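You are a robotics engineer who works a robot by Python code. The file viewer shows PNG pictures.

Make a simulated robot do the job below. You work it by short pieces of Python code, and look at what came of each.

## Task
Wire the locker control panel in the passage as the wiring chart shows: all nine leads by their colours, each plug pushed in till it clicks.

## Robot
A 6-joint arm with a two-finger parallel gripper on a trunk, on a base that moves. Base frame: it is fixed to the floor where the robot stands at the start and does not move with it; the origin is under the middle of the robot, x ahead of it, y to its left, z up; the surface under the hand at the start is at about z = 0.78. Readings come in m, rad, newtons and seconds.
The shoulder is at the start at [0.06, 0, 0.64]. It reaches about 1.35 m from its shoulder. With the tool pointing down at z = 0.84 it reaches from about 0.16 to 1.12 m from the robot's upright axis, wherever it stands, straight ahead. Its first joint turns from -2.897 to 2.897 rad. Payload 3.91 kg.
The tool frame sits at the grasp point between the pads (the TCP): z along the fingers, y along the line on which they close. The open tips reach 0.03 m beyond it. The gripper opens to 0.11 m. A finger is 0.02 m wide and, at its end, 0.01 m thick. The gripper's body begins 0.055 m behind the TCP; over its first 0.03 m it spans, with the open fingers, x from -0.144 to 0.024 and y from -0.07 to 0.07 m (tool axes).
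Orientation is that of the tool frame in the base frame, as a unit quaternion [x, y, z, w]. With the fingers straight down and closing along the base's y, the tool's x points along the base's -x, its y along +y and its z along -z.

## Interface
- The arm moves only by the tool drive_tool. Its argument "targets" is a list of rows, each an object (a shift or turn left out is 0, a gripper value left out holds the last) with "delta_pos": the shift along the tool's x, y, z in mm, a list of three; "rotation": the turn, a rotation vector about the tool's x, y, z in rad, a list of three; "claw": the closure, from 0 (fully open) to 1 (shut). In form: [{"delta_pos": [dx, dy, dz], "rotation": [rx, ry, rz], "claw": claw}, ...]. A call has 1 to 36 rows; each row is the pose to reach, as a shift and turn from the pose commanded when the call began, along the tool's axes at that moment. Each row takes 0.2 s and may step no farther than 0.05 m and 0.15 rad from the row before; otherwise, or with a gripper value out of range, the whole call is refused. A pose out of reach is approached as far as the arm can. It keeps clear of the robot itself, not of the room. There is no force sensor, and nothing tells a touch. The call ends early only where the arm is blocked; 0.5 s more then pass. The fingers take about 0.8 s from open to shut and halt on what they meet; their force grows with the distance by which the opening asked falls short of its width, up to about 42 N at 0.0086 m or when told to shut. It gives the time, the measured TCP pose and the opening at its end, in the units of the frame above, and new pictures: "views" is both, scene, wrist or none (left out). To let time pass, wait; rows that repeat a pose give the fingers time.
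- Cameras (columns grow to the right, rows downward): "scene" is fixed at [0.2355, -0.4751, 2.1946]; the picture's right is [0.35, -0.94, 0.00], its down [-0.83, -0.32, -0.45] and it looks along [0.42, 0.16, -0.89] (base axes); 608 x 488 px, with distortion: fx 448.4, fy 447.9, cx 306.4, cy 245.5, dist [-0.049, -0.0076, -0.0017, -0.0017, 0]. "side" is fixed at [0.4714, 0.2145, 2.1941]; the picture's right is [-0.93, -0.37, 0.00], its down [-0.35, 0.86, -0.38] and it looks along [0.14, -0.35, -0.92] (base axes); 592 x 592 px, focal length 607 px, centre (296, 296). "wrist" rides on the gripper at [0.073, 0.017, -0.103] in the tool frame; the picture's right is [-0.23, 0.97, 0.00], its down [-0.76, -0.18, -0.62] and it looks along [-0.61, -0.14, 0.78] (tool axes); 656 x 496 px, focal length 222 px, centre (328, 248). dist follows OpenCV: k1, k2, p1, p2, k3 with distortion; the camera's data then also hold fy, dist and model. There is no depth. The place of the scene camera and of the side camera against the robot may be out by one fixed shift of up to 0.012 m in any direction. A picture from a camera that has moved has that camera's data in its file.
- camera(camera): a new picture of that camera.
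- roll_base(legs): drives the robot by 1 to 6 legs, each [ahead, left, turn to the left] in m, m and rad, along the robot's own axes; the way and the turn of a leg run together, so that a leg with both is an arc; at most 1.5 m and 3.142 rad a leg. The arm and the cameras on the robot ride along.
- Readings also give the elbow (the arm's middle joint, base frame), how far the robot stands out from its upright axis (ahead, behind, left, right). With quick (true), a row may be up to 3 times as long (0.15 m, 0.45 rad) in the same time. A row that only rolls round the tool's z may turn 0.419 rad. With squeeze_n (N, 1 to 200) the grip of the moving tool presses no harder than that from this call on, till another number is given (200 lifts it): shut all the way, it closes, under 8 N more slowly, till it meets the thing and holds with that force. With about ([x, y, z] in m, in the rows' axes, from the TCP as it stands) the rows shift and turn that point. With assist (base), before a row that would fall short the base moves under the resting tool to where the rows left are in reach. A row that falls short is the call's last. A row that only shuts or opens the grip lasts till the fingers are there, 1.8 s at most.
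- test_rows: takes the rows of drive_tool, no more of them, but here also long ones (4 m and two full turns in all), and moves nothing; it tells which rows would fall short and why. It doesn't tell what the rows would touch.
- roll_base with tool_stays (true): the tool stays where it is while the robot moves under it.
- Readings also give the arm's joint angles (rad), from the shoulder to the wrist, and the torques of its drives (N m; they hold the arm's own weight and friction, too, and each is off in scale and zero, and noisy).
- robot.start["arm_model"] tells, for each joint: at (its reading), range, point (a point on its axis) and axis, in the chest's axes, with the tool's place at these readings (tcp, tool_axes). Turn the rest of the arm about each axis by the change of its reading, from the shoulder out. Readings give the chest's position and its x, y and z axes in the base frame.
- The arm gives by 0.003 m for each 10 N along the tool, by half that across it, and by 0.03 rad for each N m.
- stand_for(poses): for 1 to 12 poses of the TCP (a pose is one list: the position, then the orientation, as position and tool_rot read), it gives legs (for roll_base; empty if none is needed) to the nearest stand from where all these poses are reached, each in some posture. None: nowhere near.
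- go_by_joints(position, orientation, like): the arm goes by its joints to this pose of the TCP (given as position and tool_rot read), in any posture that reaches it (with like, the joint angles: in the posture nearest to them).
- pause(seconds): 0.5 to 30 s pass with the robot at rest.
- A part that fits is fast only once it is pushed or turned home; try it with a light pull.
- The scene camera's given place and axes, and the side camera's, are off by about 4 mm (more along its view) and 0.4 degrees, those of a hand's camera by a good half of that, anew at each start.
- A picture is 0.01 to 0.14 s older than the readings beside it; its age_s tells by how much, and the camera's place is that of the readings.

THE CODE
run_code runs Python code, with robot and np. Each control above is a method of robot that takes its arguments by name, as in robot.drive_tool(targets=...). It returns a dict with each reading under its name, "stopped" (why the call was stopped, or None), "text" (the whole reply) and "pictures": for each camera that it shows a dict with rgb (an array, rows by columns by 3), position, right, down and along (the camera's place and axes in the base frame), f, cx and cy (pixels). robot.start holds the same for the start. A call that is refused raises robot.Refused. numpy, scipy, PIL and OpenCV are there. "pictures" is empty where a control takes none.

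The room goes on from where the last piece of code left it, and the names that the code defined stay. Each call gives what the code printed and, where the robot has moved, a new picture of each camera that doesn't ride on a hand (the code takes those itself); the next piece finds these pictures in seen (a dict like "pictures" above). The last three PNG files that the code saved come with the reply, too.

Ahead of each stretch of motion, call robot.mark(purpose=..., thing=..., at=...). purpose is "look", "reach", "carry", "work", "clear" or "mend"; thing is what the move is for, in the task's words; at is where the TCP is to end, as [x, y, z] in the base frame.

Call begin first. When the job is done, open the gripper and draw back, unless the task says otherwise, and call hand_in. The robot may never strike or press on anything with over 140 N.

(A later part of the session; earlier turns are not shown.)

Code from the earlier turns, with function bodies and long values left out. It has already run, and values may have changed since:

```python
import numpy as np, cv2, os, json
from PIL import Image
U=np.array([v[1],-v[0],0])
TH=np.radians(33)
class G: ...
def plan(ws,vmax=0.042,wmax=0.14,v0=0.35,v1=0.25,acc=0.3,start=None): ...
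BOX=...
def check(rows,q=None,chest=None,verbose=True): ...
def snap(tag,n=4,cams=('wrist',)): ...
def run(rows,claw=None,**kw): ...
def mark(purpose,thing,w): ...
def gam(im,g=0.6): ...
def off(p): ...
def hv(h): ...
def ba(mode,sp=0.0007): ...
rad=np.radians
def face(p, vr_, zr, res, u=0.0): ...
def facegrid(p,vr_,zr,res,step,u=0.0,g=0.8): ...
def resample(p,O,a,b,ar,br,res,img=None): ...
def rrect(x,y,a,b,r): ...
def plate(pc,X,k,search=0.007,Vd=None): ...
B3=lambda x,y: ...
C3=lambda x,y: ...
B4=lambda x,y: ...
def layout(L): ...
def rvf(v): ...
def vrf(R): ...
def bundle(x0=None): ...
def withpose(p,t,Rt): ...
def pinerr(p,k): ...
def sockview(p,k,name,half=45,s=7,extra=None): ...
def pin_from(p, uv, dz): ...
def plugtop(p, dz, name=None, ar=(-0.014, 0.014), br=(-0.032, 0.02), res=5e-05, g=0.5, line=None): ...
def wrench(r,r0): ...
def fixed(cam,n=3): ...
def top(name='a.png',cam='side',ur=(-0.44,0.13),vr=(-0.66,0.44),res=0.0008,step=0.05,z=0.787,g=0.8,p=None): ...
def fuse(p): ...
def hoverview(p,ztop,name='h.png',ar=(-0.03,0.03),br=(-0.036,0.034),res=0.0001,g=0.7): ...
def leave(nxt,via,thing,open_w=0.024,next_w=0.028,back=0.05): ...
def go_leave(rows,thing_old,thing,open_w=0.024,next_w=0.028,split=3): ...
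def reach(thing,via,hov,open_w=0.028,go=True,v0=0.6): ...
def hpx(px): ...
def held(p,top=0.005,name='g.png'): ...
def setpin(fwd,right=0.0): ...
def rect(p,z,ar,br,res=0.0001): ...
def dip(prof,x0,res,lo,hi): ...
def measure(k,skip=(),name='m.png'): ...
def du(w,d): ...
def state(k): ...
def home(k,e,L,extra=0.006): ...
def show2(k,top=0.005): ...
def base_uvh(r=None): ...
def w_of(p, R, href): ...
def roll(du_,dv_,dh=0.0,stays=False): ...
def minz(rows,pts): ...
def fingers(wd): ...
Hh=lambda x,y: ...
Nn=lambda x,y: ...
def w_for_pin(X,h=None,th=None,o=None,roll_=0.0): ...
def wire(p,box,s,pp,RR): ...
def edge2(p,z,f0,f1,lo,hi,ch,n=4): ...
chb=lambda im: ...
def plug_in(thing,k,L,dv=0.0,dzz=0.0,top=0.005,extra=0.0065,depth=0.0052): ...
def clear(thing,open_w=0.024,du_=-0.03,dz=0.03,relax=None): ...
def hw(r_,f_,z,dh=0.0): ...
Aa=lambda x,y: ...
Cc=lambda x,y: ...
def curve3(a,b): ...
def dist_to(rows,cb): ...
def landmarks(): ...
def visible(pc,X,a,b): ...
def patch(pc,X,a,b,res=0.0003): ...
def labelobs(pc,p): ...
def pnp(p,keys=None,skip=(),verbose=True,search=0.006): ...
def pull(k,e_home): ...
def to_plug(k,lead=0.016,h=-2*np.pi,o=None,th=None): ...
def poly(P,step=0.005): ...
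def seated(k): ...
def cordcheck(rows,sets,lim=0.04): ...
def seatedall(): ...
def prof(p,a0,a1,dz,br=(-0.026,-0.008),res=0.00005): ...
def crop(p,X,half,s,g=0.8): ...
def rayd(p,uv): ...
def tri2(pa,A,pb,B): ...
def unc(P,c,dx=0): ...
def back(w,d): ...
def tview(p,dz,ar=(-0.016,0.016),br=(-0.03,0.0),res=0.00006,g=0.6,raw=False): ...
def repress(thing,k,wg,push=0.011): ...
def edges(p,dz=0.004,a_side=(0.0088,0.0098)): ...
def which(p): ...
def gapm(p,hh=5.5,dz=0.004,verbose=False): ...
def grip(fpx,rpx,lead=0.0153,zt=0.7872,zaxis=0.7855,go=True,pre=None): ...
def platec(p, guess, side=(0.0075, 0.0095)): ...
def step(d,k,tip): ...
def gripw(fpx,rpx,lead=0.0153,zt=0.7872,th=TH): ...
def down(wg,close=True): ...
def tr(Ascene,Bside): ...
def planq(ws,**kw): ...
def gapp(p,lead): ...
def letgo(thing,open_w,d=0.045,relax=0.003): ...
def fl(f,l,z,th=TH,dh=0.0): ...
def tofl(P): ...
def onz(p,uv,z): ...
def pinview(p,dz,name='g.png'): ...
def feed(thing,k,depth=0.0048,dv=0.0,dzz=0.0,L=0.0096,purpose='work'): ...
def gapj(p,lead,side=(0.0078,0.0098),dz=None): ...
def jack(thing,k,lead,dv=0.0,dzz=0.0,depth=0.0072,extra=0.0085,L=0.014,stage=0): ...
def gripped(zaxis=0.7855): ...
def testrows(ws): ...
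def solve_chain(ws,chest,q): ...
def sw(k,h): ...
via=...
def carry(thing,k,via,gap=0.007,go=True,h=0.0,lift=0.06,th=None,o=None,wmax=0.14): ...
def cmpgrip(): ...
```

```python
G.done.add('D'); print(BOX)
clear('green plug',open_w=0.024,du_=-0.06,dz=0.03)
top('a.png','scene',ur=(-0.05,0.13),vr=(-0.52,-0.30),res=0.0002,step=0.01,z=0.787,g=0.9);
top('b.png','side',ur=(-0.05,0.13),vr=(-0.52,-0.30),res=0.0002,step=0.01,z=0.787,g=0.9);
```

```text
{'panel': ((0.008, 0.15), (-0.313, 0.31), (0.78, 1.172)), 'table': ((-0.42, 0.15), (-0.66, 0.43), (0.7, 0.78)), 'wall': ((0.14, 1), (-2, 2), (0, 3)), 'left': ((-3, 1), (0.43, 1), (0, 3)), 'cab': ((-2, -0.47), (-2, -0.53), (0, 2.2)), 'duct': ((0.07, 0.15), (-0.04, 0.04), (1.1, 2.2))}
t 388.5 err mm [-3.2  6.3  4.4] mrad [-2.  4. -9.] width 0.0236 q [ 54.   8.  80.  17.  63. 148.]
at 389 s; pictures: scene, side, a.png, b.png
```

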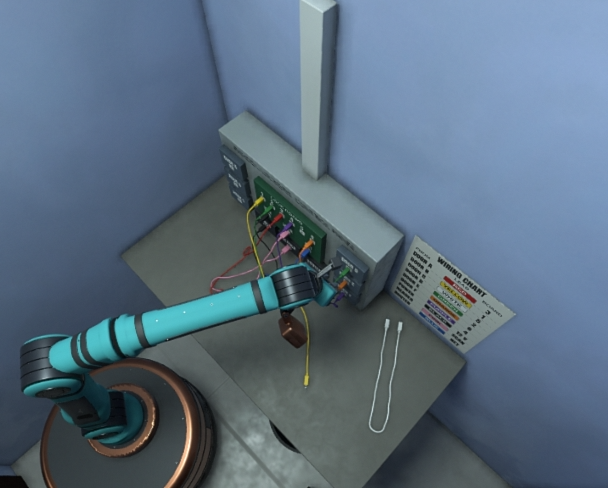

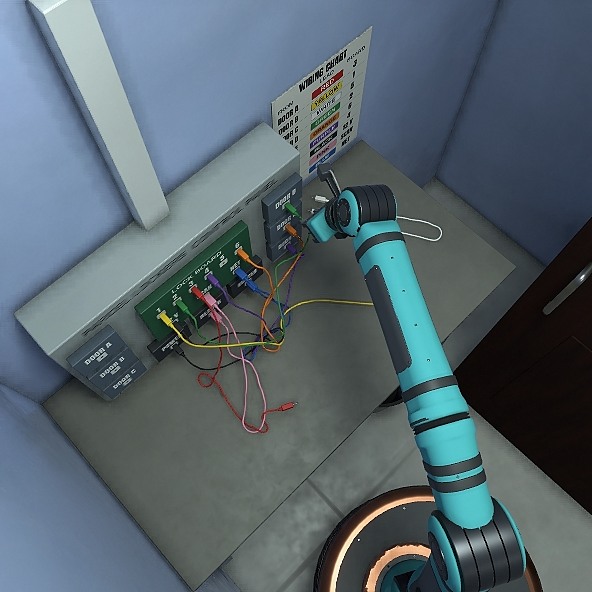

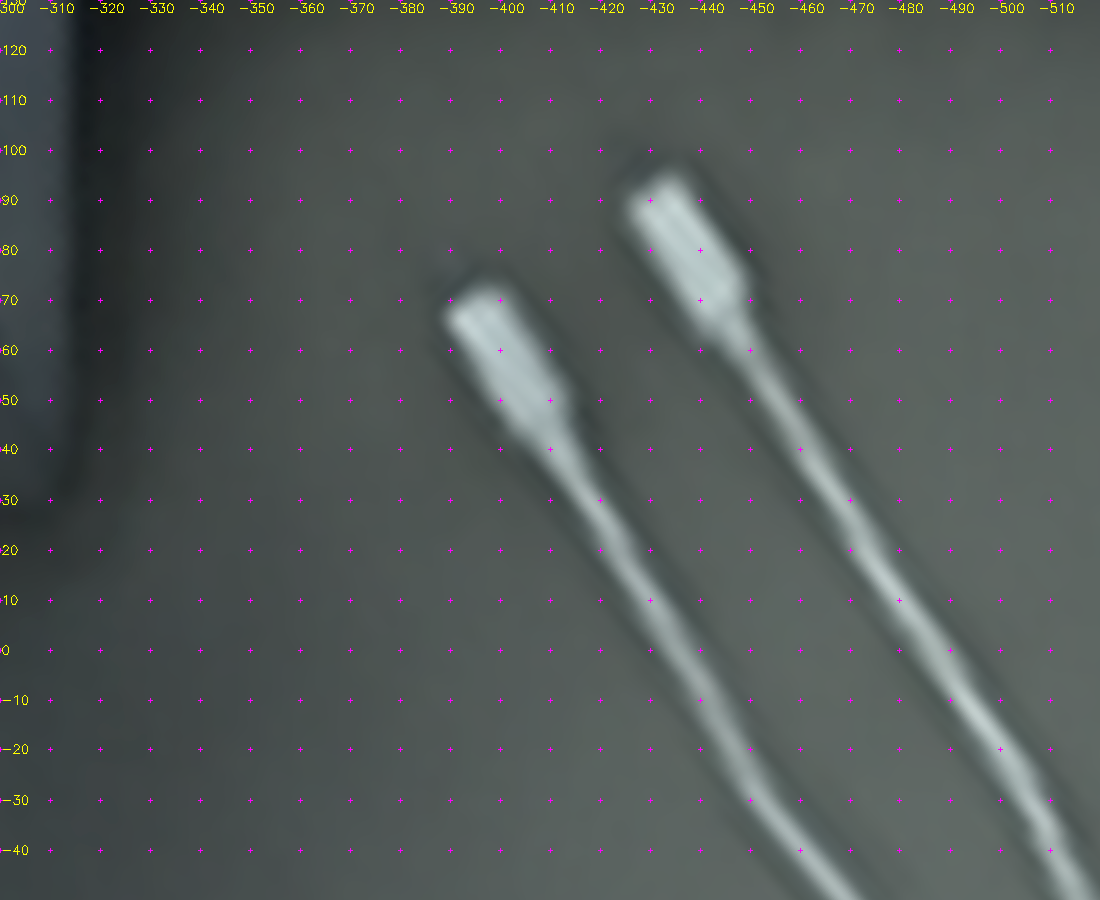

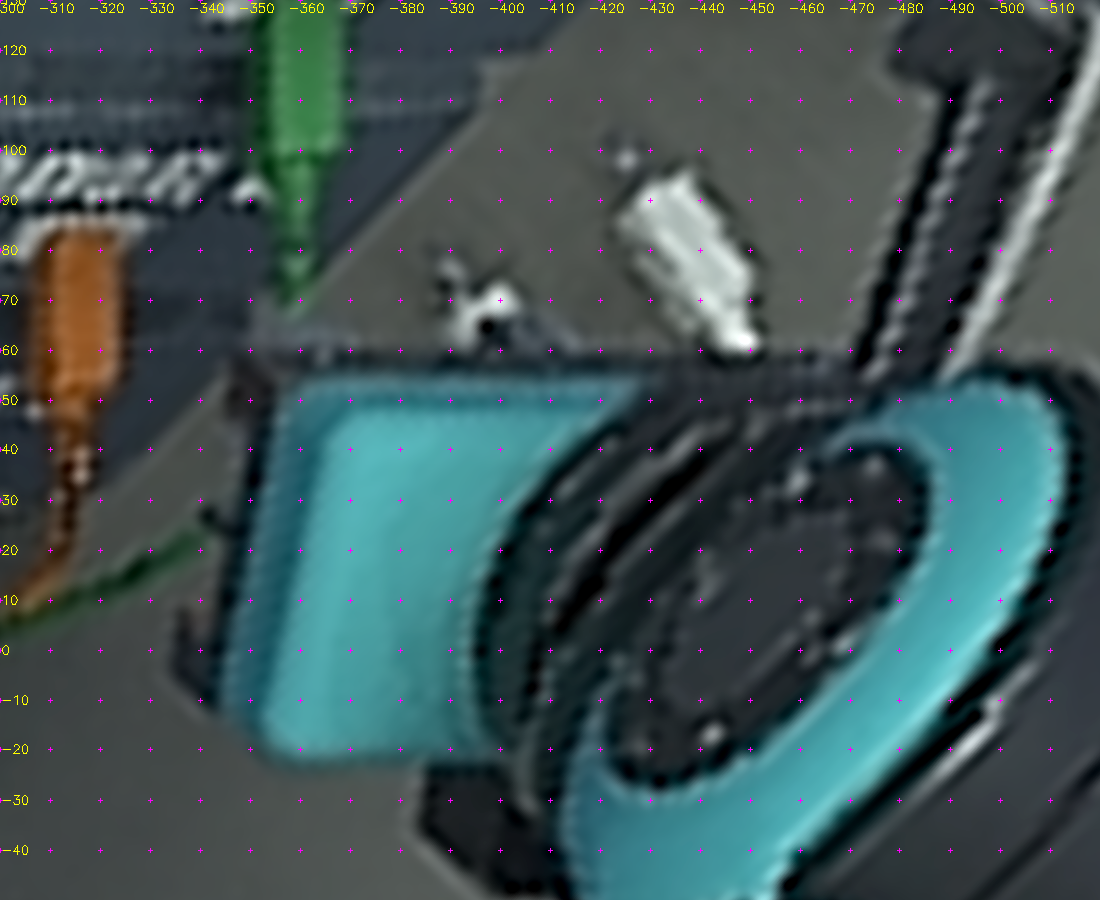

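```python
G.oc=np.array([-0.001,0.004,0.002])
hov=np.r_[np.r_[0.0565,-0.402,0.812]-G.oc,rad(-328),TH,0]
via=[np.r_[-0.075,-0.39,1.01,rad(-344),TH,0],np.r_[0.03,-0.42,0.86,rad(-330),TH,0]]
rows=reach('white plug',via,hov,go=False); cordcheck(rows,seatedall())
reach('white plug',via,hov,open_w=0.028); hoverview(G.vh,0.791,name='h.png'); print(off(G.vh)*1000)
```

```text
12 rows; q end [ 62.  35.  69.  34.  66. 100.] margin [100.  83.  67. 130.  46.  29.] min|q6| 63.0 {}
{}
12 rows; q end [ 62.  35.  69.  34.  66. 100.] margin [100.  83.  67. 130.  46.  29.] min|q6| 63.0 {}
t 391.3 err mm [-6.   3.2 -0.3] mrad [ -1.   3. -12.] width 0.0279 q [ 62.  34.  71.  34.  65. 100.]
[-6.6089  3.4192  1.0396]
at 391 s; pictures: scene, side, h.png
```

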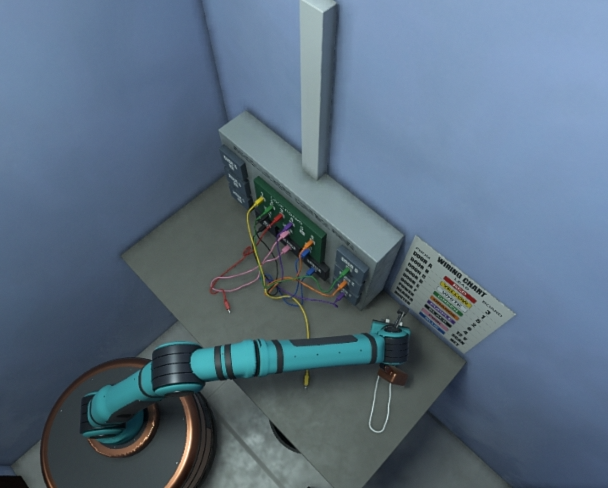

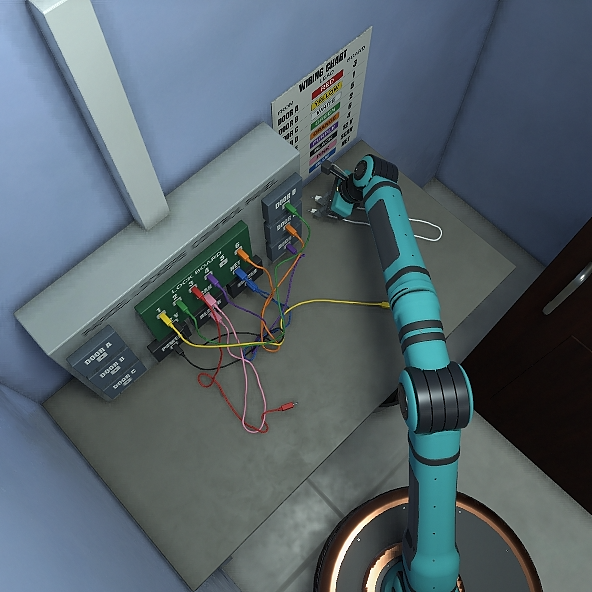

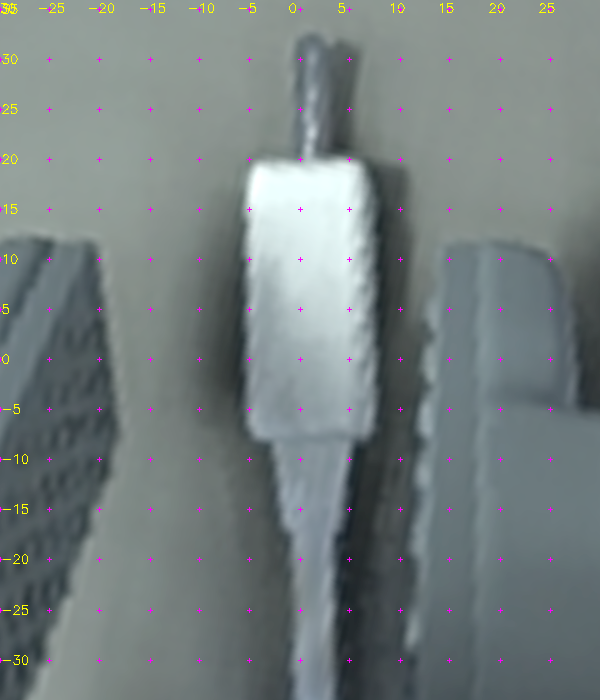

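```python
G.oc=np.array([-0.004,0.0035,0.0008])
wg=gripw((307,160),(309,437),lead=0.0150,zt=0.7868); down(wg); gripped();
```

```text
plug [ 0.0706 -0.3926  0.791 ] heading -327.6 len 27.7
4 rows; q end [61. 36. 71. 34. 65. 99.] margin [102.  82.  68. 130.  49.  72.] min|q6| 65.0 {('copper', 'table'): 18}
t 393.0 err mm [-7.3  1.   1.1] mrad [  0.   5. -12.] width 0.0108 q [61. 34. 72. 34. 64. 99.]
dz -1.97 cam/read z 1.6 1.1
at 393 s; pictures: scene, side, g.png
```

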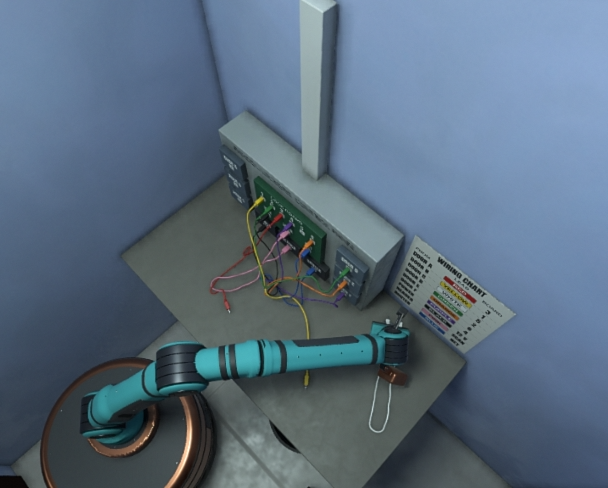

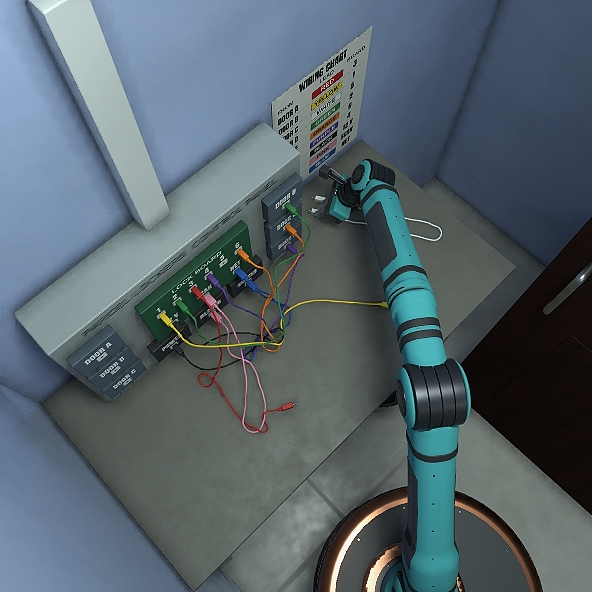

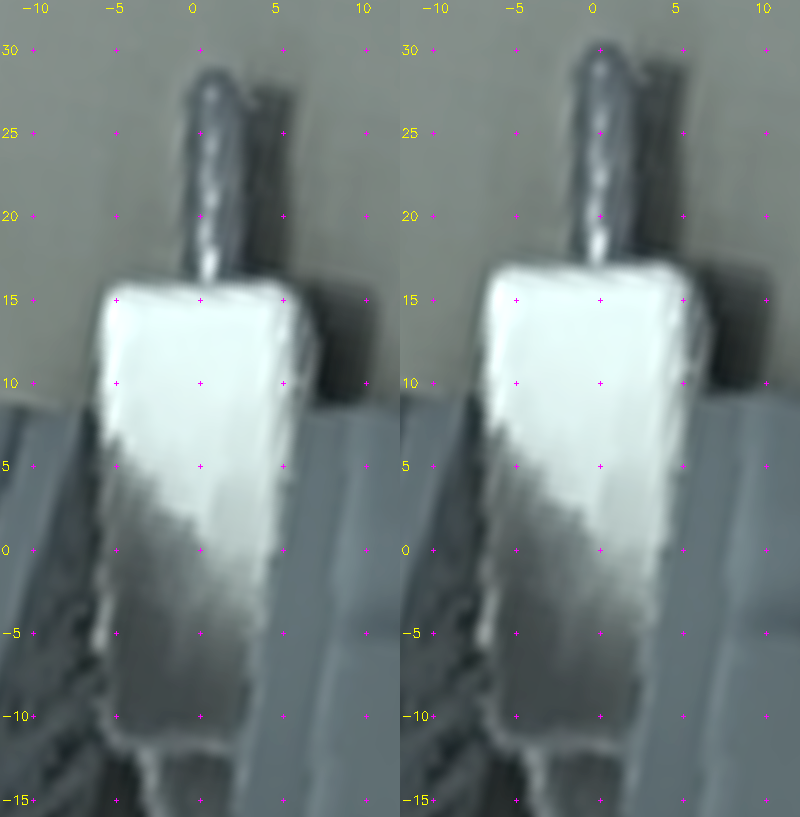

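```python
setpin(30.4,0.1); G.lead=16.0
via=[np.r_[-0.05,-0.41,0.94,rad(-335),TH,0],np.r_[-0.17,-0.30,1.035,rad(-346),TH,0],np.r_[-0.16,-0.11,1.055,rad(-357),TH,0]]
kw=dict(h=-2*np.pi+0.003,th=TH+0.018,o=np.array([-0.001,0.0035,0.0012]),lift=0.05)
rows=carry('white plug','5',via,go=False,**kw)
carry('white plug','5',via,**kw); cmpgrip()
top('b.png','scene',ur=(-0.42,0.14),vr=(-0.62,0.3),res=0.0007,step=0.05,z=0.785,g=0.7);
```

```text
20 rows; q end [ 38.   5.  89.   9.  53. 164.] margin [ 99.  80.  49. 130.  46.   8.] min|q6| 53.0 {('copper', 'table'): 32, ('cam', 'panel'): 39}
{}
20 rows; q end [ 38.   5.  89.   9.  53. 164.] margin [ 99.  80.  49. 130.  46.   8.] min|q6| 53.0 {('copper', 'table'): 32, ('cam', 'panel'): 39}
{}
t 397.7 err mm [-2.1  2.1  0.6] mrad [  1.   2. -14.] width 0.0109 q [ 38.   4.  90.   9.  53. 164.]
pnp ['5'] ['1t', '3t', '5t', '6t'] max res 2.2 sd [0.14 0.09 0.26] true-cmd [-1.   1.1  1.6] [  3.1   5.3 -11. ]
pin - socket (u,v,z) mm [-7.11 -2.78  0.14] tool turn mrad [  3.1 -12.7  -8.1]
face at 37.51
at 398 s; pictures: scene, side, m.png, g.png, b.png
```

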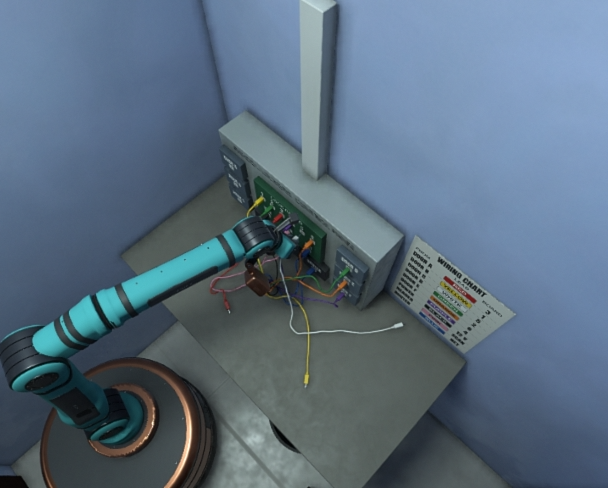

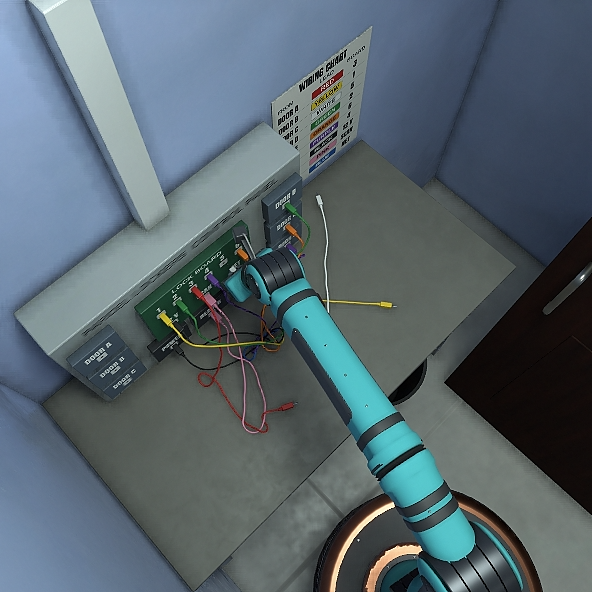

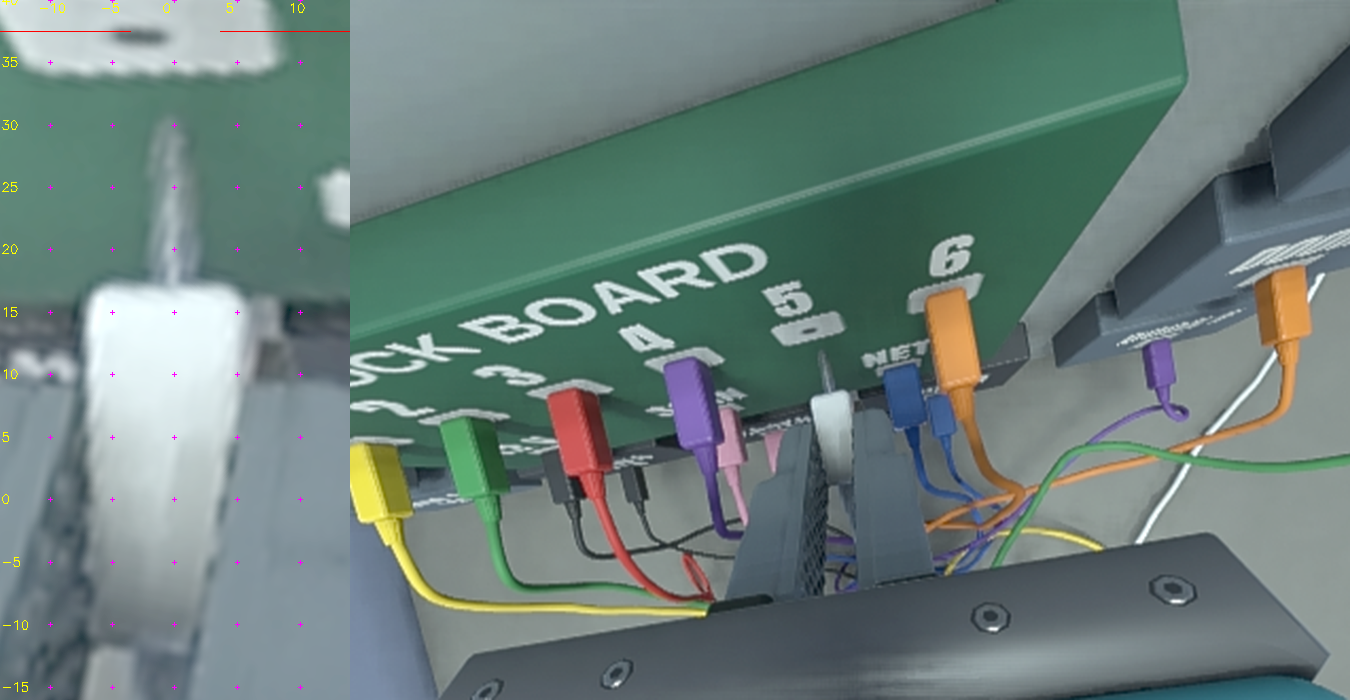

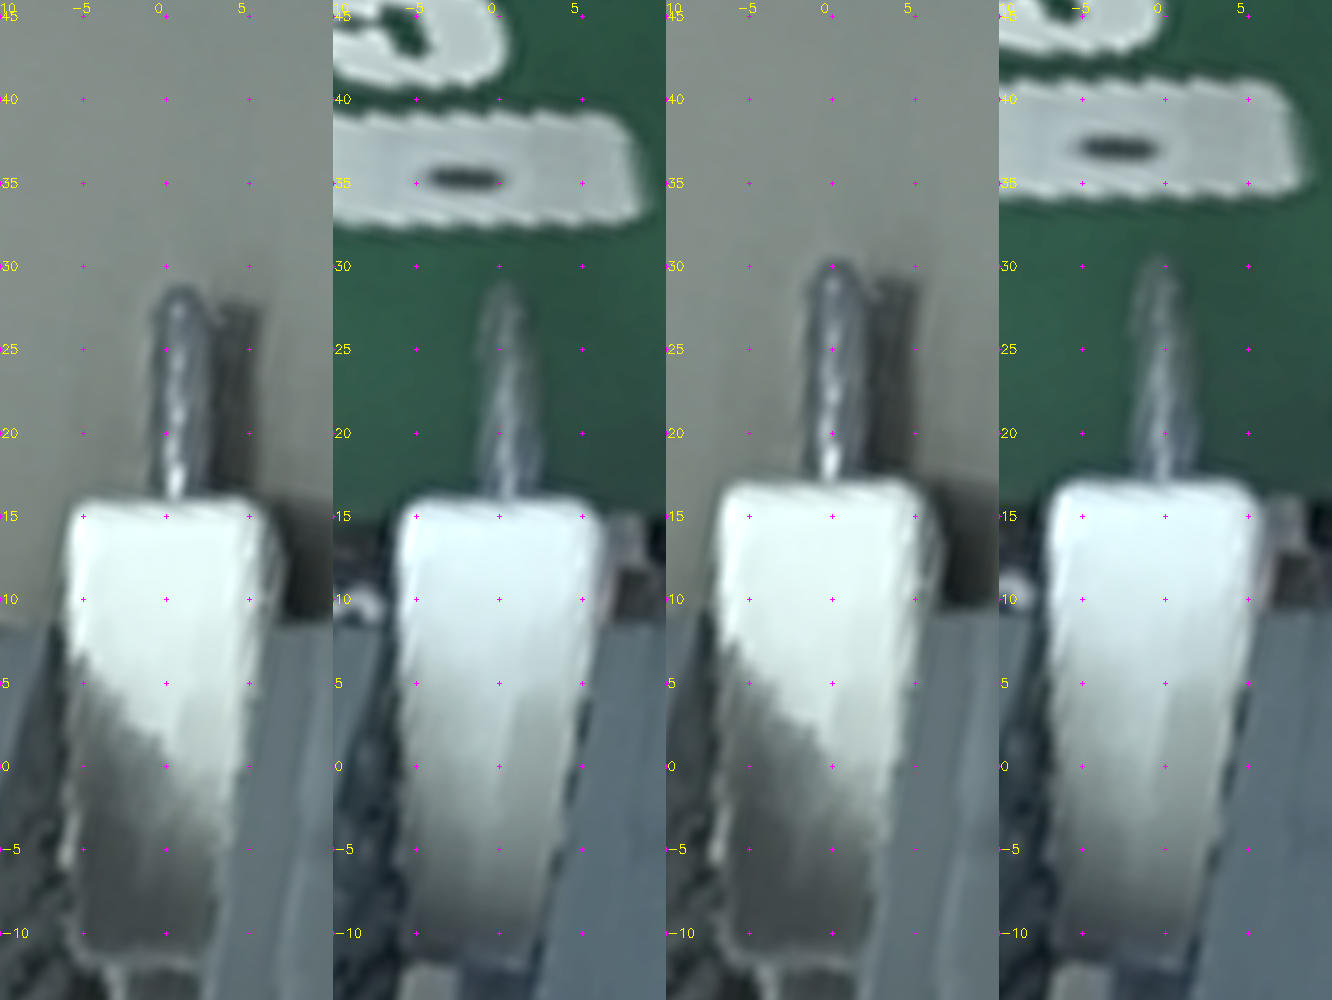

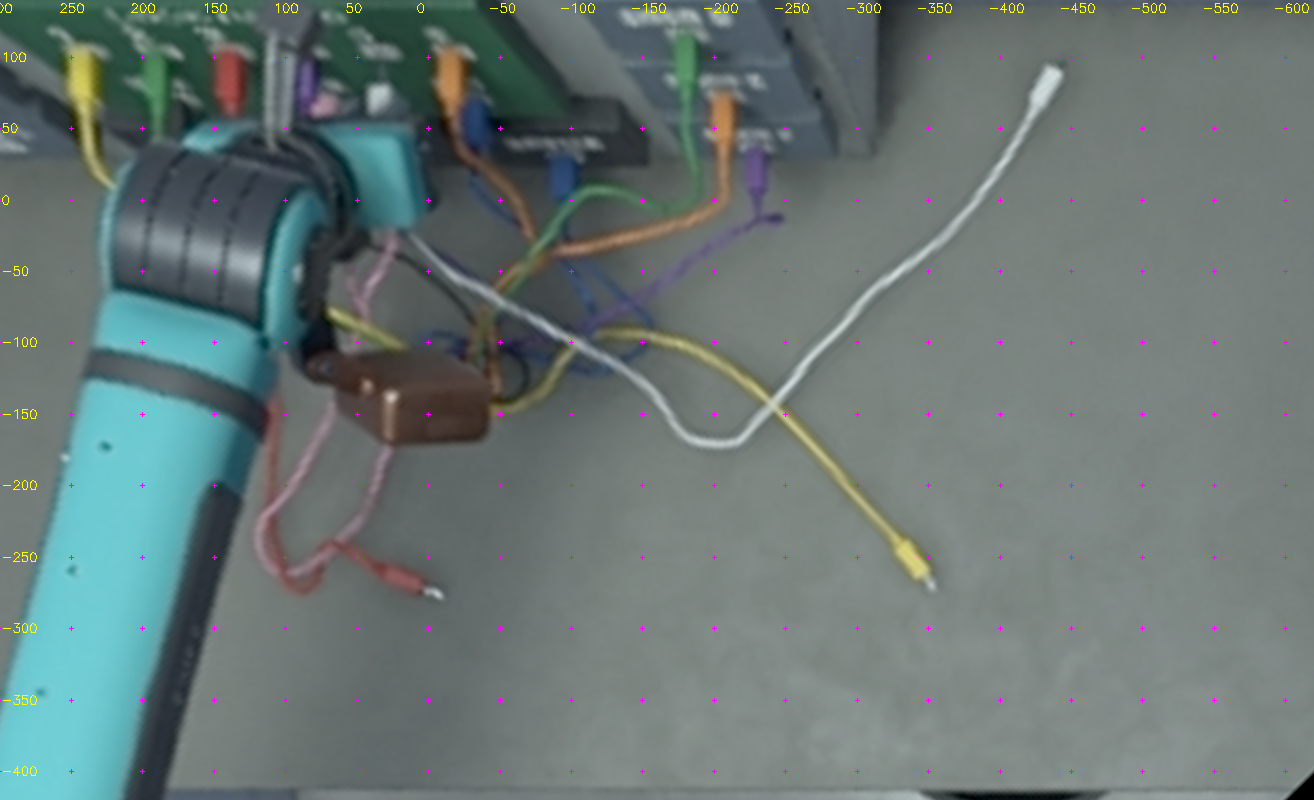

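```python
setpin(30.4,-0.35); G.e=pinerr(G.vm,'5')
ok=jack('white plug','5',16.0,depth=0.0078)
```

```text
pin - socket (u,v,z) mm [-7.11 -2.33  0.14] tool turn mrad [  3.1 -12.7  -8.1]
t 399.1 err mm [-1.6  3.2 -0.4] mrad [  3.  13. -13.] width 0.0109 q [ 37.   6.  88.   8.  54. 166.]
no plates
pin - socket (u,v,z) mm [ 6.71  0.68 -1.49] tool turn mrad [  0.1  -1.  -10.9]
   force [-3.1 -0.5 -5.3] []
t 400.3 err mm [-8.1  2.3  1.9] mrad [ -1.  32. -12.] width 0.0109 q [ 37.   7.  86.   7.  55. 166.]
no plates
pin - socket (u,v,z) mm [14.2   0.61 -1.56] tool turn mrad [ -2.4  19.9 -10.9]
   force [-29.6  -1.6  -7.5] []
code149:7: RuntimeWarning: invalid value encountered in scalar divide
  w=np.maximum(g[m]-0.5*g[m].max(),0); return (x[m]*w).sum()/w.sum()
   gap nan nan 13.75 16.97 3.16
t 400.9 err mm [0.6 2.7 0.4] mrad [  2.   5. -11.] width 0.0109 q [ 37.   6.  87.   8.  53. 165.]
no plates
pin - socket (u,v,z) mm [14.11  0.58 -1.51] tool turn mrad [ 1.  -9.3 -8.3]
   force [ 5.3 -1.1 -0.3] []
   gap -0.04 16.75 13.72 17.59 3.74
MOVED
at 401 s; pictures: scene, side, m.png
```

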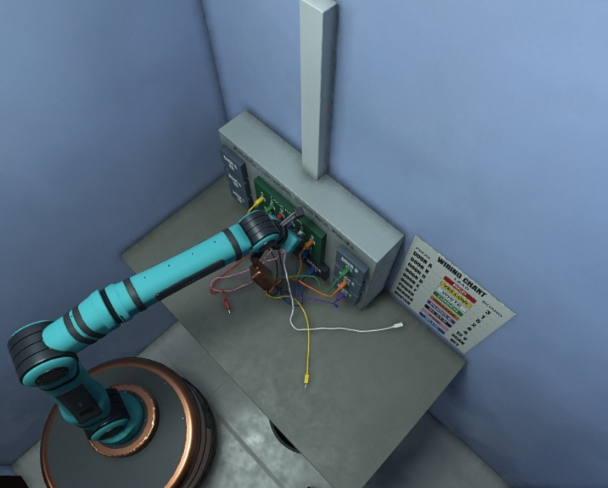

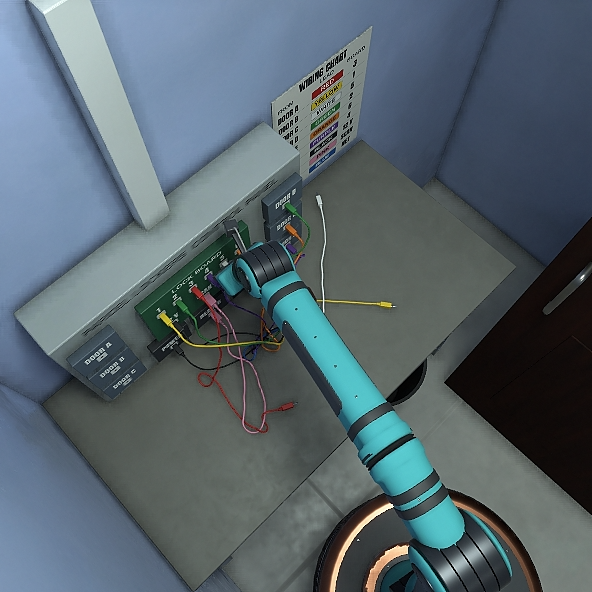

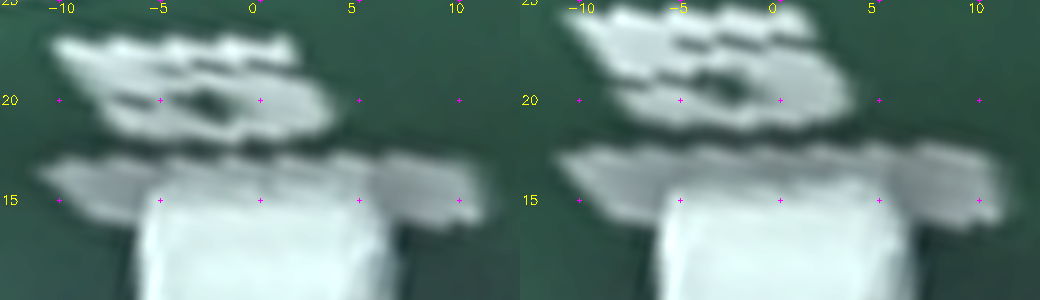

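```python
G.done.add('5')
clear('white plug',open_w=0.024,du_=-0.05,dz=0.04)
G.oc=np.array([-0.005,0.003,0.0008])
hov=np.r_[np.r_[0.078,-0.430,0.812]-G.oc,rad(-372),TH,0]
via=[np.r_[-0.14,-0.2,1.085,rad(-358),TH,0],np.r_[-0.10,-0.41,0.98,rad(-362),TH,0],np.r_[0.045,-0.435,0.86,rad(-370),TH,0]]
rows=reach('white plug',via,hov,go=False); cordcheck(rows,seatedall(),0.06)
top('a.png','side',ur=(-0.05,0.13),vr=(-0.52,-0.30),res=0.0002,step=0.01,z=0.787,g=0.9);
wl=hov.copy(); wl[2]=0.786; qs,m,cl=check(np.vstack([rows,[wl]])); print({k:round(v*1000) for k,v in cl.items() if v<0.07})
```

```text
t 402.7 err mm [1.9 2.8 0.3] mrad [  0.   2. -12.] width 0.0237 q [ 38.   2.  88.   8.  57. 165.]
17 rows; q end [ 58.  32.  75.  16.  43. 150.] margin [100.  85.  57. 141.  55.  11.] min|q6| 43.0 {}
{}
18 rows; q end [ 58.  32.  77.  17.  41. 149.] margin [100.  85.  57. 141.  55.  11.] min|q6| 41.0 {('copper', 'table'): 18}
{('copper', 'table'): 18, ('body', 'panel'): 42, ('body', 'table'): 63, ('cam', 'wall'): 52, ('wrist', 'panel'): 58, ('arm', 'panel'): 41}
at 403 s; pictures: scene, side, a.png
```

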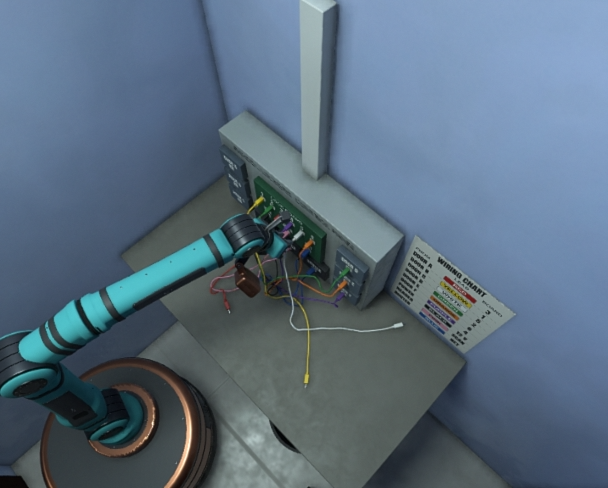

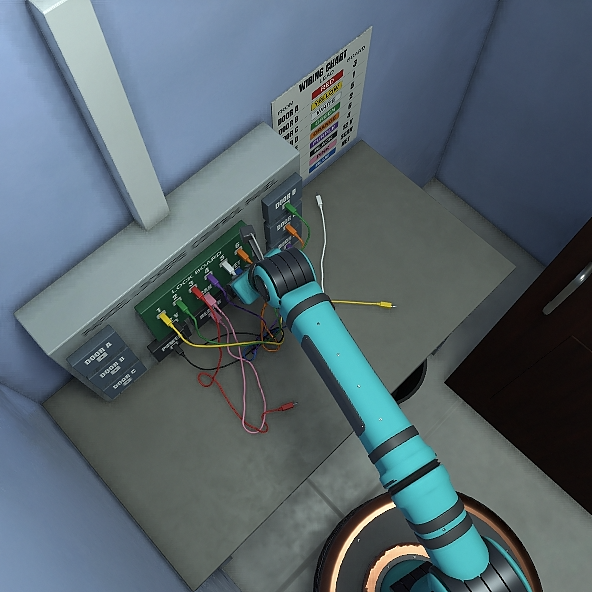

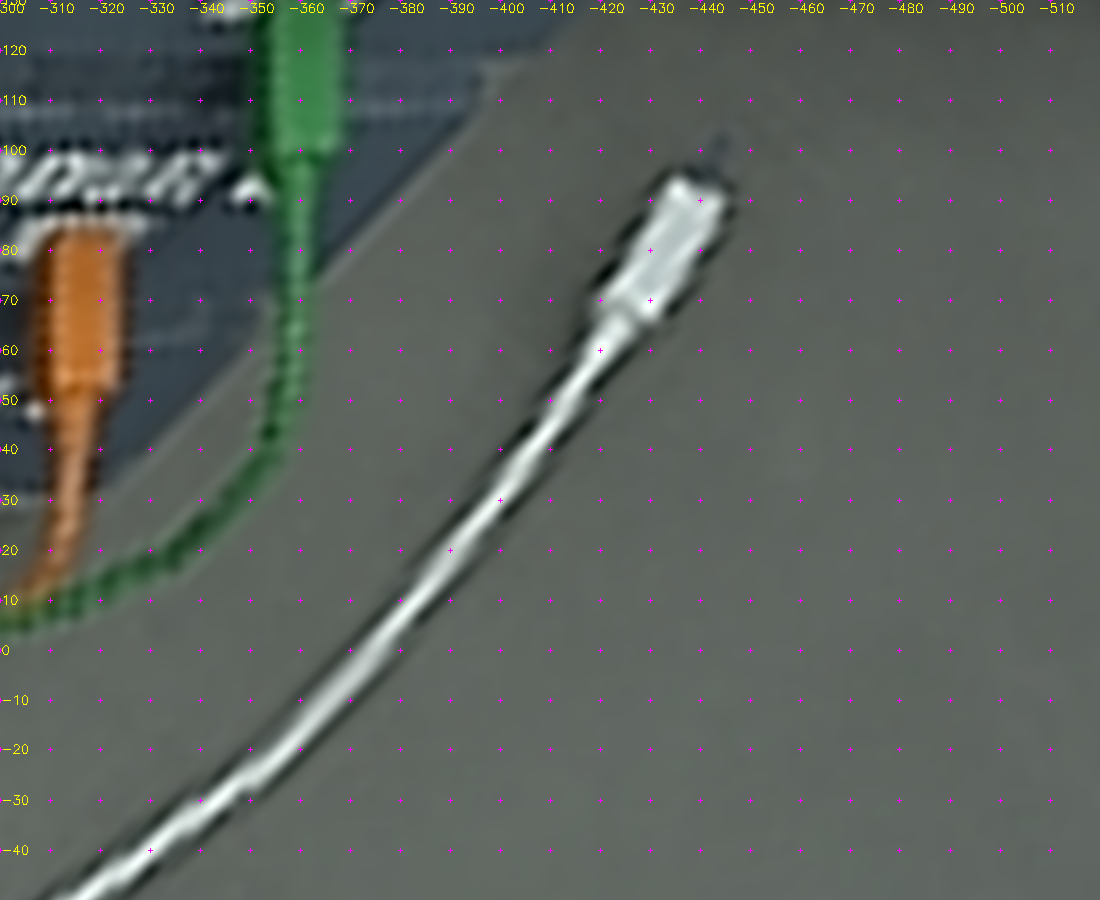

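```python
hov=np.r_[np.r_[0.079,-0.4315,0.812]-G.oc,rad(-376),TH,0]
via=[np.r_[-0.14,-0.2,1.085,rad(-358),TH,0],np.r_[-0.10,-0.41,0.98,rad(-363),TH,0],np.r_[0.045,-0.437,0.86,rad(-373),TH,0]]
rows=reach('white plug',via,hov,go=False)
wl=hov.copy(); wl[2]=0.786; qs,m,cl=check(np.vstack([rows,[wl]])); print({k:round(v*1000) for k,v in cl.items() if v<0.07})
reach('white plug',via,hov,open_w=0.028); hoverview(G.vh,0.791,name='h.png'); print(off(G.vh)*1000)
```

```text
17 rows; q end [ 57.  32.  75.  13.  42. 156.] margin [101.  85.  57. 142.  55.  11.] min|q6| 42.0 {('body', 'panel'): 36, ('arm', 'panel'): 33}
18 rows; q end [ 57.  32.  77.  14.  40. 156.] margin [101.  85.  57. 142.  55.  11.] min|q6| 40.0 {('copper', 'table'): 18, ('body', 'panel'): 36, ('arm', 'panel'): 33}
{('copper', 'table'): 18, ('body', 'panel'): 36, ('body', 'table'): 63, ('body', 'wall'): 66, ('cam', 'wall'): 52, ('wrist', 'panel'): 52, ('arm', 'panel'): 33}
17 rows; q end [ 57.  32.  75.  13.  42. 156.] margin [101.  85.  57. 142.  55.  11.] min|q6| 42.0 {('body', 'panel'): 36, ('arm', 'panel'): 33}
t 406.4 err mm [-6.2  1.2  2.8] mrad [-3.  5. -9.] width 0.0276 q [ 57.  30.  76.  12.  42. 157.]
[-5.8458  1.4075  3.7483]
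at 406 s; pictures: scene, side, h.png
```

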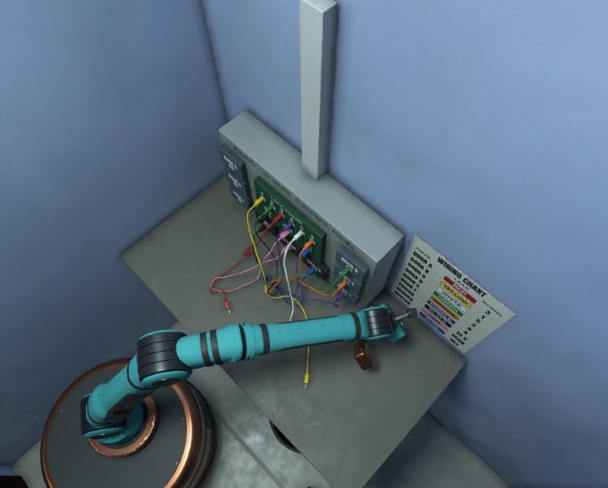

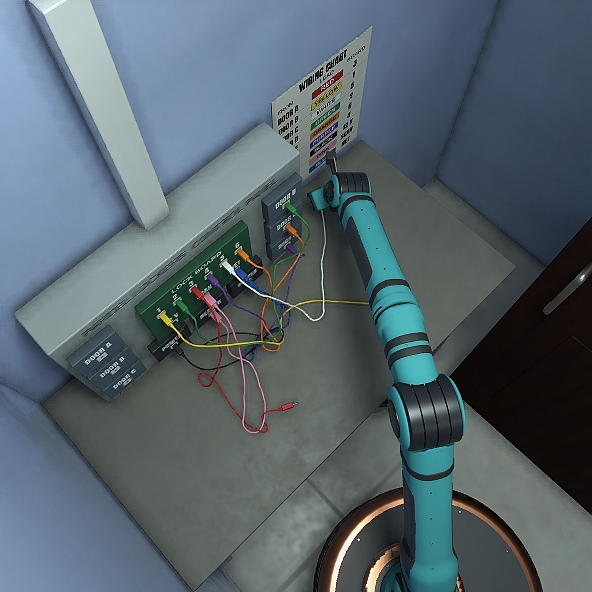

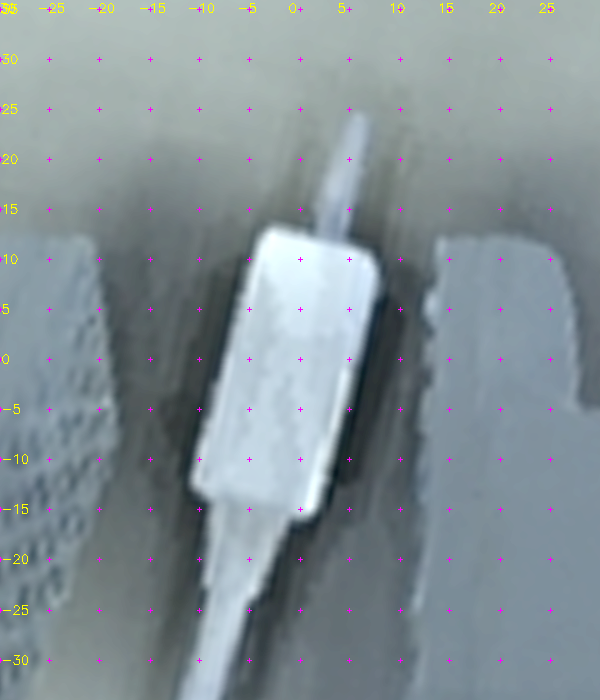

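```python
G.oc=np.array([-0.0062,0.0015,0.0018])
wg=gripw((317,240),(250,503),lead=0.0140,zt=0.7868); wg[3]=rad(-377); down(wg); gripped();
```

```text
plug [ 0.0893 -0.4376  0.791 ] heading -390.3 len 27.1
4 rows; q end [ 57.  32.  77.  13.  39. 157.] margin [107.  86.  70. 151.  73.  15.] min|q6| 39.0 {('copper', 'table'): 17, ('body', 'panel'): 32, ('arm', 'panel'): 30}
t 408.1 err mm [-7.6  0.9  0.7] mrad [ -4.   5. -10.] width 0.0108 q [ 57.  31.  79.  12.  39. 158.]
dz -0.8 cam/read z 1.7 0.7
at 408 s; pictures: scene, side, g.png
```

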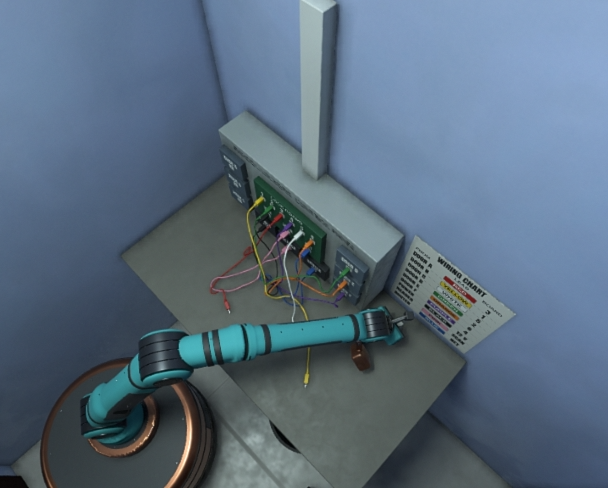

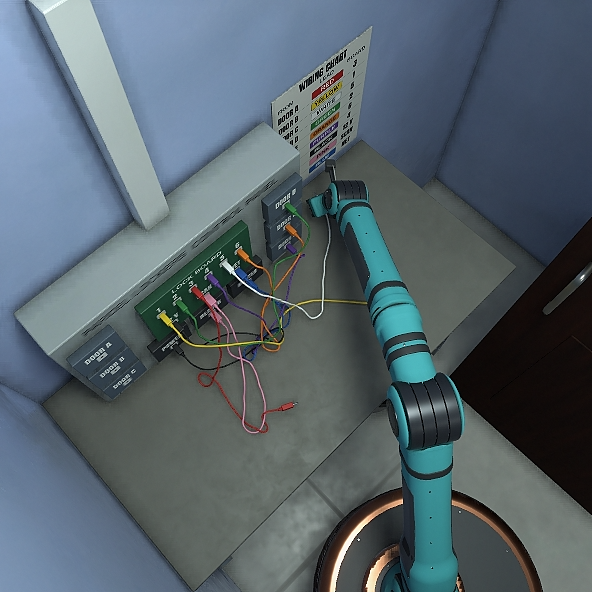

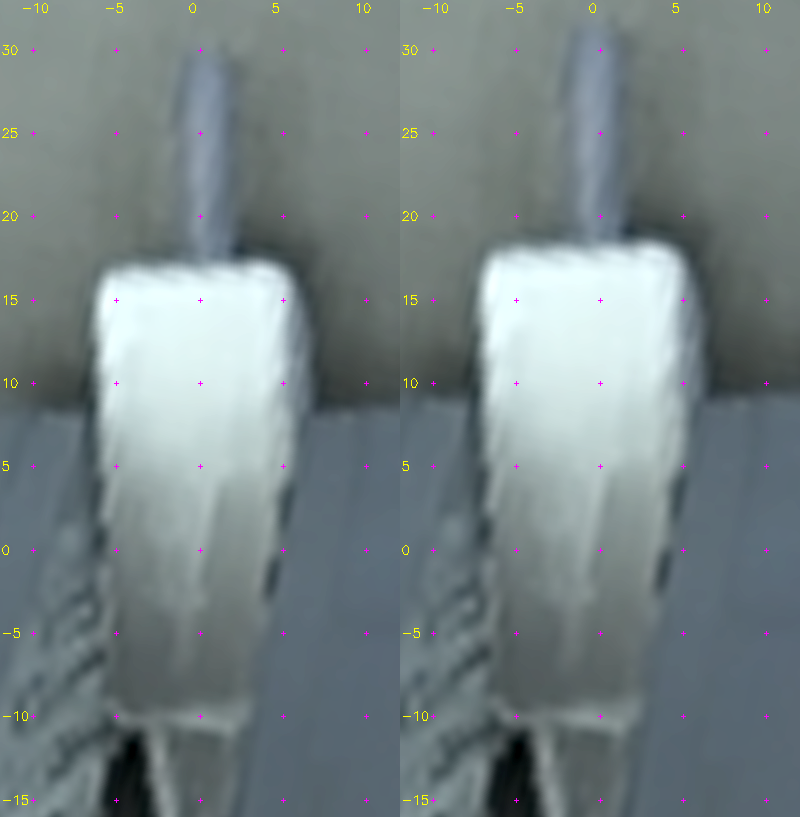

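```python
setpin(31.7,-0.4); G.lead=17.2
we=w_for_pin(G.S['C']-0.007*U,th=TH+0.018,o=np.array([0.0,0.002,0.001])); we[3]+=0.008; w1=we+[-0.045,0,0.004,0,0,0]
via=[G.w+[-0.004,0,0.05,0.03,0,0],np.r_[-0.09,-0.44,0.95,rad(-348),rad(32),0],np.r_[-0.25,-0.34,1.07,rad(-295),rad(24),0],np.r_[-0.36,-0.15,1.12,rad(-225),rad(15),0],np.r_[-0.38,0.03,1.12,rad(-155),rad(15),0],np.r_[-0.31,0.17,1.08,rad(-85),rad(25),0],np.r_[-0.19,0.24,0.97,rad(-22),rad(32),0],w1,we]
rows=plan(via,wmax=0.19,vmax=0.046,v1=0.12,acc=0.28); qs,marg,cl=check(rows); cordcheck(rows,seatedall(),0.05)
print(np.c_[rows[:,:3].round(3),np.degrees(rows[:,3:5]).round(),np.degrees(qs).round()])
```

```text
42 rows; q end [  10.    7.  104.  -14.   36. -157.] margin [ 94.  74.  38. 135.   3.  15.] min|q6| 36.0 {('copper', 'table'): 33, ('body', 'panel'): 35, ('cam', 'panel'): 36, ('arm', 'panel'): 33}
{}
[[   0.08    -0.432    0.801 -376.      33.      57.      31.      77.      13.      41.     156.   ]
 [   0.067   -0.433    0.826 -374.      33.      58.      30.      76.      15.      44.     152.   ]
 [   0.039   -0.434    0.857 -369.      33.      60.      27.      77.      19.      47.     145.   ]
 [   0.004   -0.436    0.886 -363.      33.      62.      25.      78.      22.      52.     136.   ]
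 [  -0.034   -0.436    0.912 -357.      32.      64.      22.      79.      26.      57.     127.   ]
 [  -0.072   -0.431    0.939 -349.      32.      67.      20.      79.      28.      63.     119.   ]
 [  -0.109   -0.42     0.965 -340.      31.      68.      18.      78.      29.      71.     110.   ]
 [  -0.145   -0.404    0.992 -329.      29.      70.      17.      78.      29.      79.     101.   ]
 [  -0.179   -0.384    1.017 -319.      28.      70.      15.      77.      28.      87.      92.   ]
 [  -0.208   -0.362    1.038 -308.      26.      70.      13.      77.      26.      93.      83.   ]
 [  -0.234   -0.338    1.055 -297.      24.      69.      12.      77.      24.      98.      75.   ]
 [  -0.258   -0.313    1.07  -286.      23.      68.      10.      77.      21.     103.      66.   ]
 [  -0.279   -0.286    1.082 -275.      22.      67.       8.      78.      18.     106.      57.   ]
 [  -0.297   -0.258    1.091 -265.      20.      65.       5.      80.      15.     108.      48.   ]
 [  -0.314   -0.228    1.099 -254.      19.      62.       3.      82.      12.     110.      39.   ]
 [  -0.329   -0.199    1.106 -243.      18.      59.       1.      84.       9.     111.      31.   ]
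 [  -0.342   -0.17     1.111 -232.      17.      56.      -2.      85.       6.     112.      22.   ]
 [  -0.352   -0.142    1.115 -221.      16.      53.      -4.      87.       4.     112.      14.   ]
 [  -0.36    -0.113    1.118 -211.      15.      49.      -5.      88.       2.     112.       7.   ]
 [  -0.366   -0.085    1.12  -200.      15.      45.      -7.      90.      -0.     112.      -1.   ]
 [  -0.37    -0.057    1.12  -189.      15.      41.      -8.      91.      -2.     112.      -8.   ]
 [  -0.372   -0.03     1.119 -178.      15.      37.      -9.      92.      -4.     112.     -15.   ]
 [  -0.372   -0.003    1.118 -167.      16.      32.     -10.      93.      -6.     112.     -22.   ]
 [  -0.369    0.022    1.115 -156.      16.      28.     -10.      93.      -8.     111.     -29.   ]
 [  -0.364    0.047    1.112 -145.      17.      23.     -10.      94.     -10.     110.     -35.   ]
 [  -0.358    0.07     1.107 -135.      18.      19.     -10.      94.     -12.     109.     -42.   ]
 [  -0.349    0.092    1.102 -124.      19.      15.      -9.      94.     -15.     108.     -49.   ]
 [  -0.338    0.114    1.096 -113.      21.      11.      -9.      95.     -18.     106.     -56.   ]
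 [  -0.325    0.134    1.087 -102.      22.       8.      -8.      96.     -20.     103.     -63.   ]
 [  -0.312    0.152    1.077  -91.      24.       5.      -8.      97.     -23.     100.     -71.   ]
 [  -0.296    0.169    1.065  -81.      25.       3.      -8.      98.     -25.      95.     -78.   ]
 [  -0.279    0.185    1.051  -70.      27.       1.      -7.      99.     -27.      90.     -86.   ]
 [  -0.26     0.199    1.034  -59.      28.      -0.      -7.     101.     -28.      84.     -93.   ]
 [  -0.24     0.211    1.016  -48.      29.      -0.      -7.     103.     -29.      77.    -101.   ]
 [  -0.217    0.222    0.995  -37.      30.       0.      -7.     105.     -29.      69.    -110.   ]
 [  -0.19     0.232    0.971  -27.      31.       1.      -6.     107.     -28.      60.    -120.   ]
 [  -0.156    0.239    0.942  -16.      33.       4.      -4.     108.     -25.      51.    -131.   ]
 [  -0.12     0.24     0.912   -8.      33.       6.      -1.     109.     -21.      44.    -141.   ]
 [  -0.083    0.24     0.888   -3.      34.       8.       2.     108.     -17.      39.    -150.   ]
 [  -0.054    0.241    0.876   -0.      34.       9.       5.     106.     -15.      37.    -155.   ]
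 [  -0.036    0.241    0.872    0.      34.      10.       7.     105.     -14.      36.    -157.   ]
 [  -0.031    0.241    0.871    0.      34.      10.       7.     104.     -14.      36.    -157.   ]]
at 408 s; pictures: none, as the robot has not moved
```

```python
via[3][4]=rad(11); via[4][4]=rad(11); via[3][2]=via[4][2]=1.11; via[2][4]=rad(22); via[5][4]=rad(23)
rows=plan(via,wmax=0.19,vmax=0.046,v1=0.12,acc=0.28); qs,marg,cl=check(rows); assert marg.min()>0.07
n=min(36,int(np.argmax(rows[:,3]>rad(-30)))+1); G.rows=rows; print(n,rows[n-1])
mark('carry','white plug',we); r=run(rows[:n],quick=True)
top('a.png','side',ur=(-0.42,0.12),vr=(-0.42,0.43),res=0.00065,step=0.05,z=0.785,g=0.7);
top('b.png','scene',ur=(-0.42,0.12),vr=(-0.42,0.43),res=0.00065,step=0.05,z=0.785,g=0.7);
p=snap('cord',4); Image.fromarray(gam(p['rgb'],0.7)).resize((1312,992),Image.LANCZOS).save('w.png')
```

```text
43 rows; q end [  10.    7.  104.  -14.   36. -157.] margin [ 94.  72.  38. 136.   7.  15.] min|q6| 36.0 {('copper', 'table'): 33, ('body', 'panel'): 35, ('cam', 'panel'): 36, ('arm', 'panel'): 33}
36 [-0.2136  0.2231  0.9921 -0.6308  0.5223  0.    ]
t 416.6 err mm [2.4 4.9 2.8] mrad [ -3.  -2. -10.] width 0.0108 q [   0.   -6.  105.  -28.   69. -111.]
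at 417 s; pictures: scene, side, a.png, b.png, w.png
```

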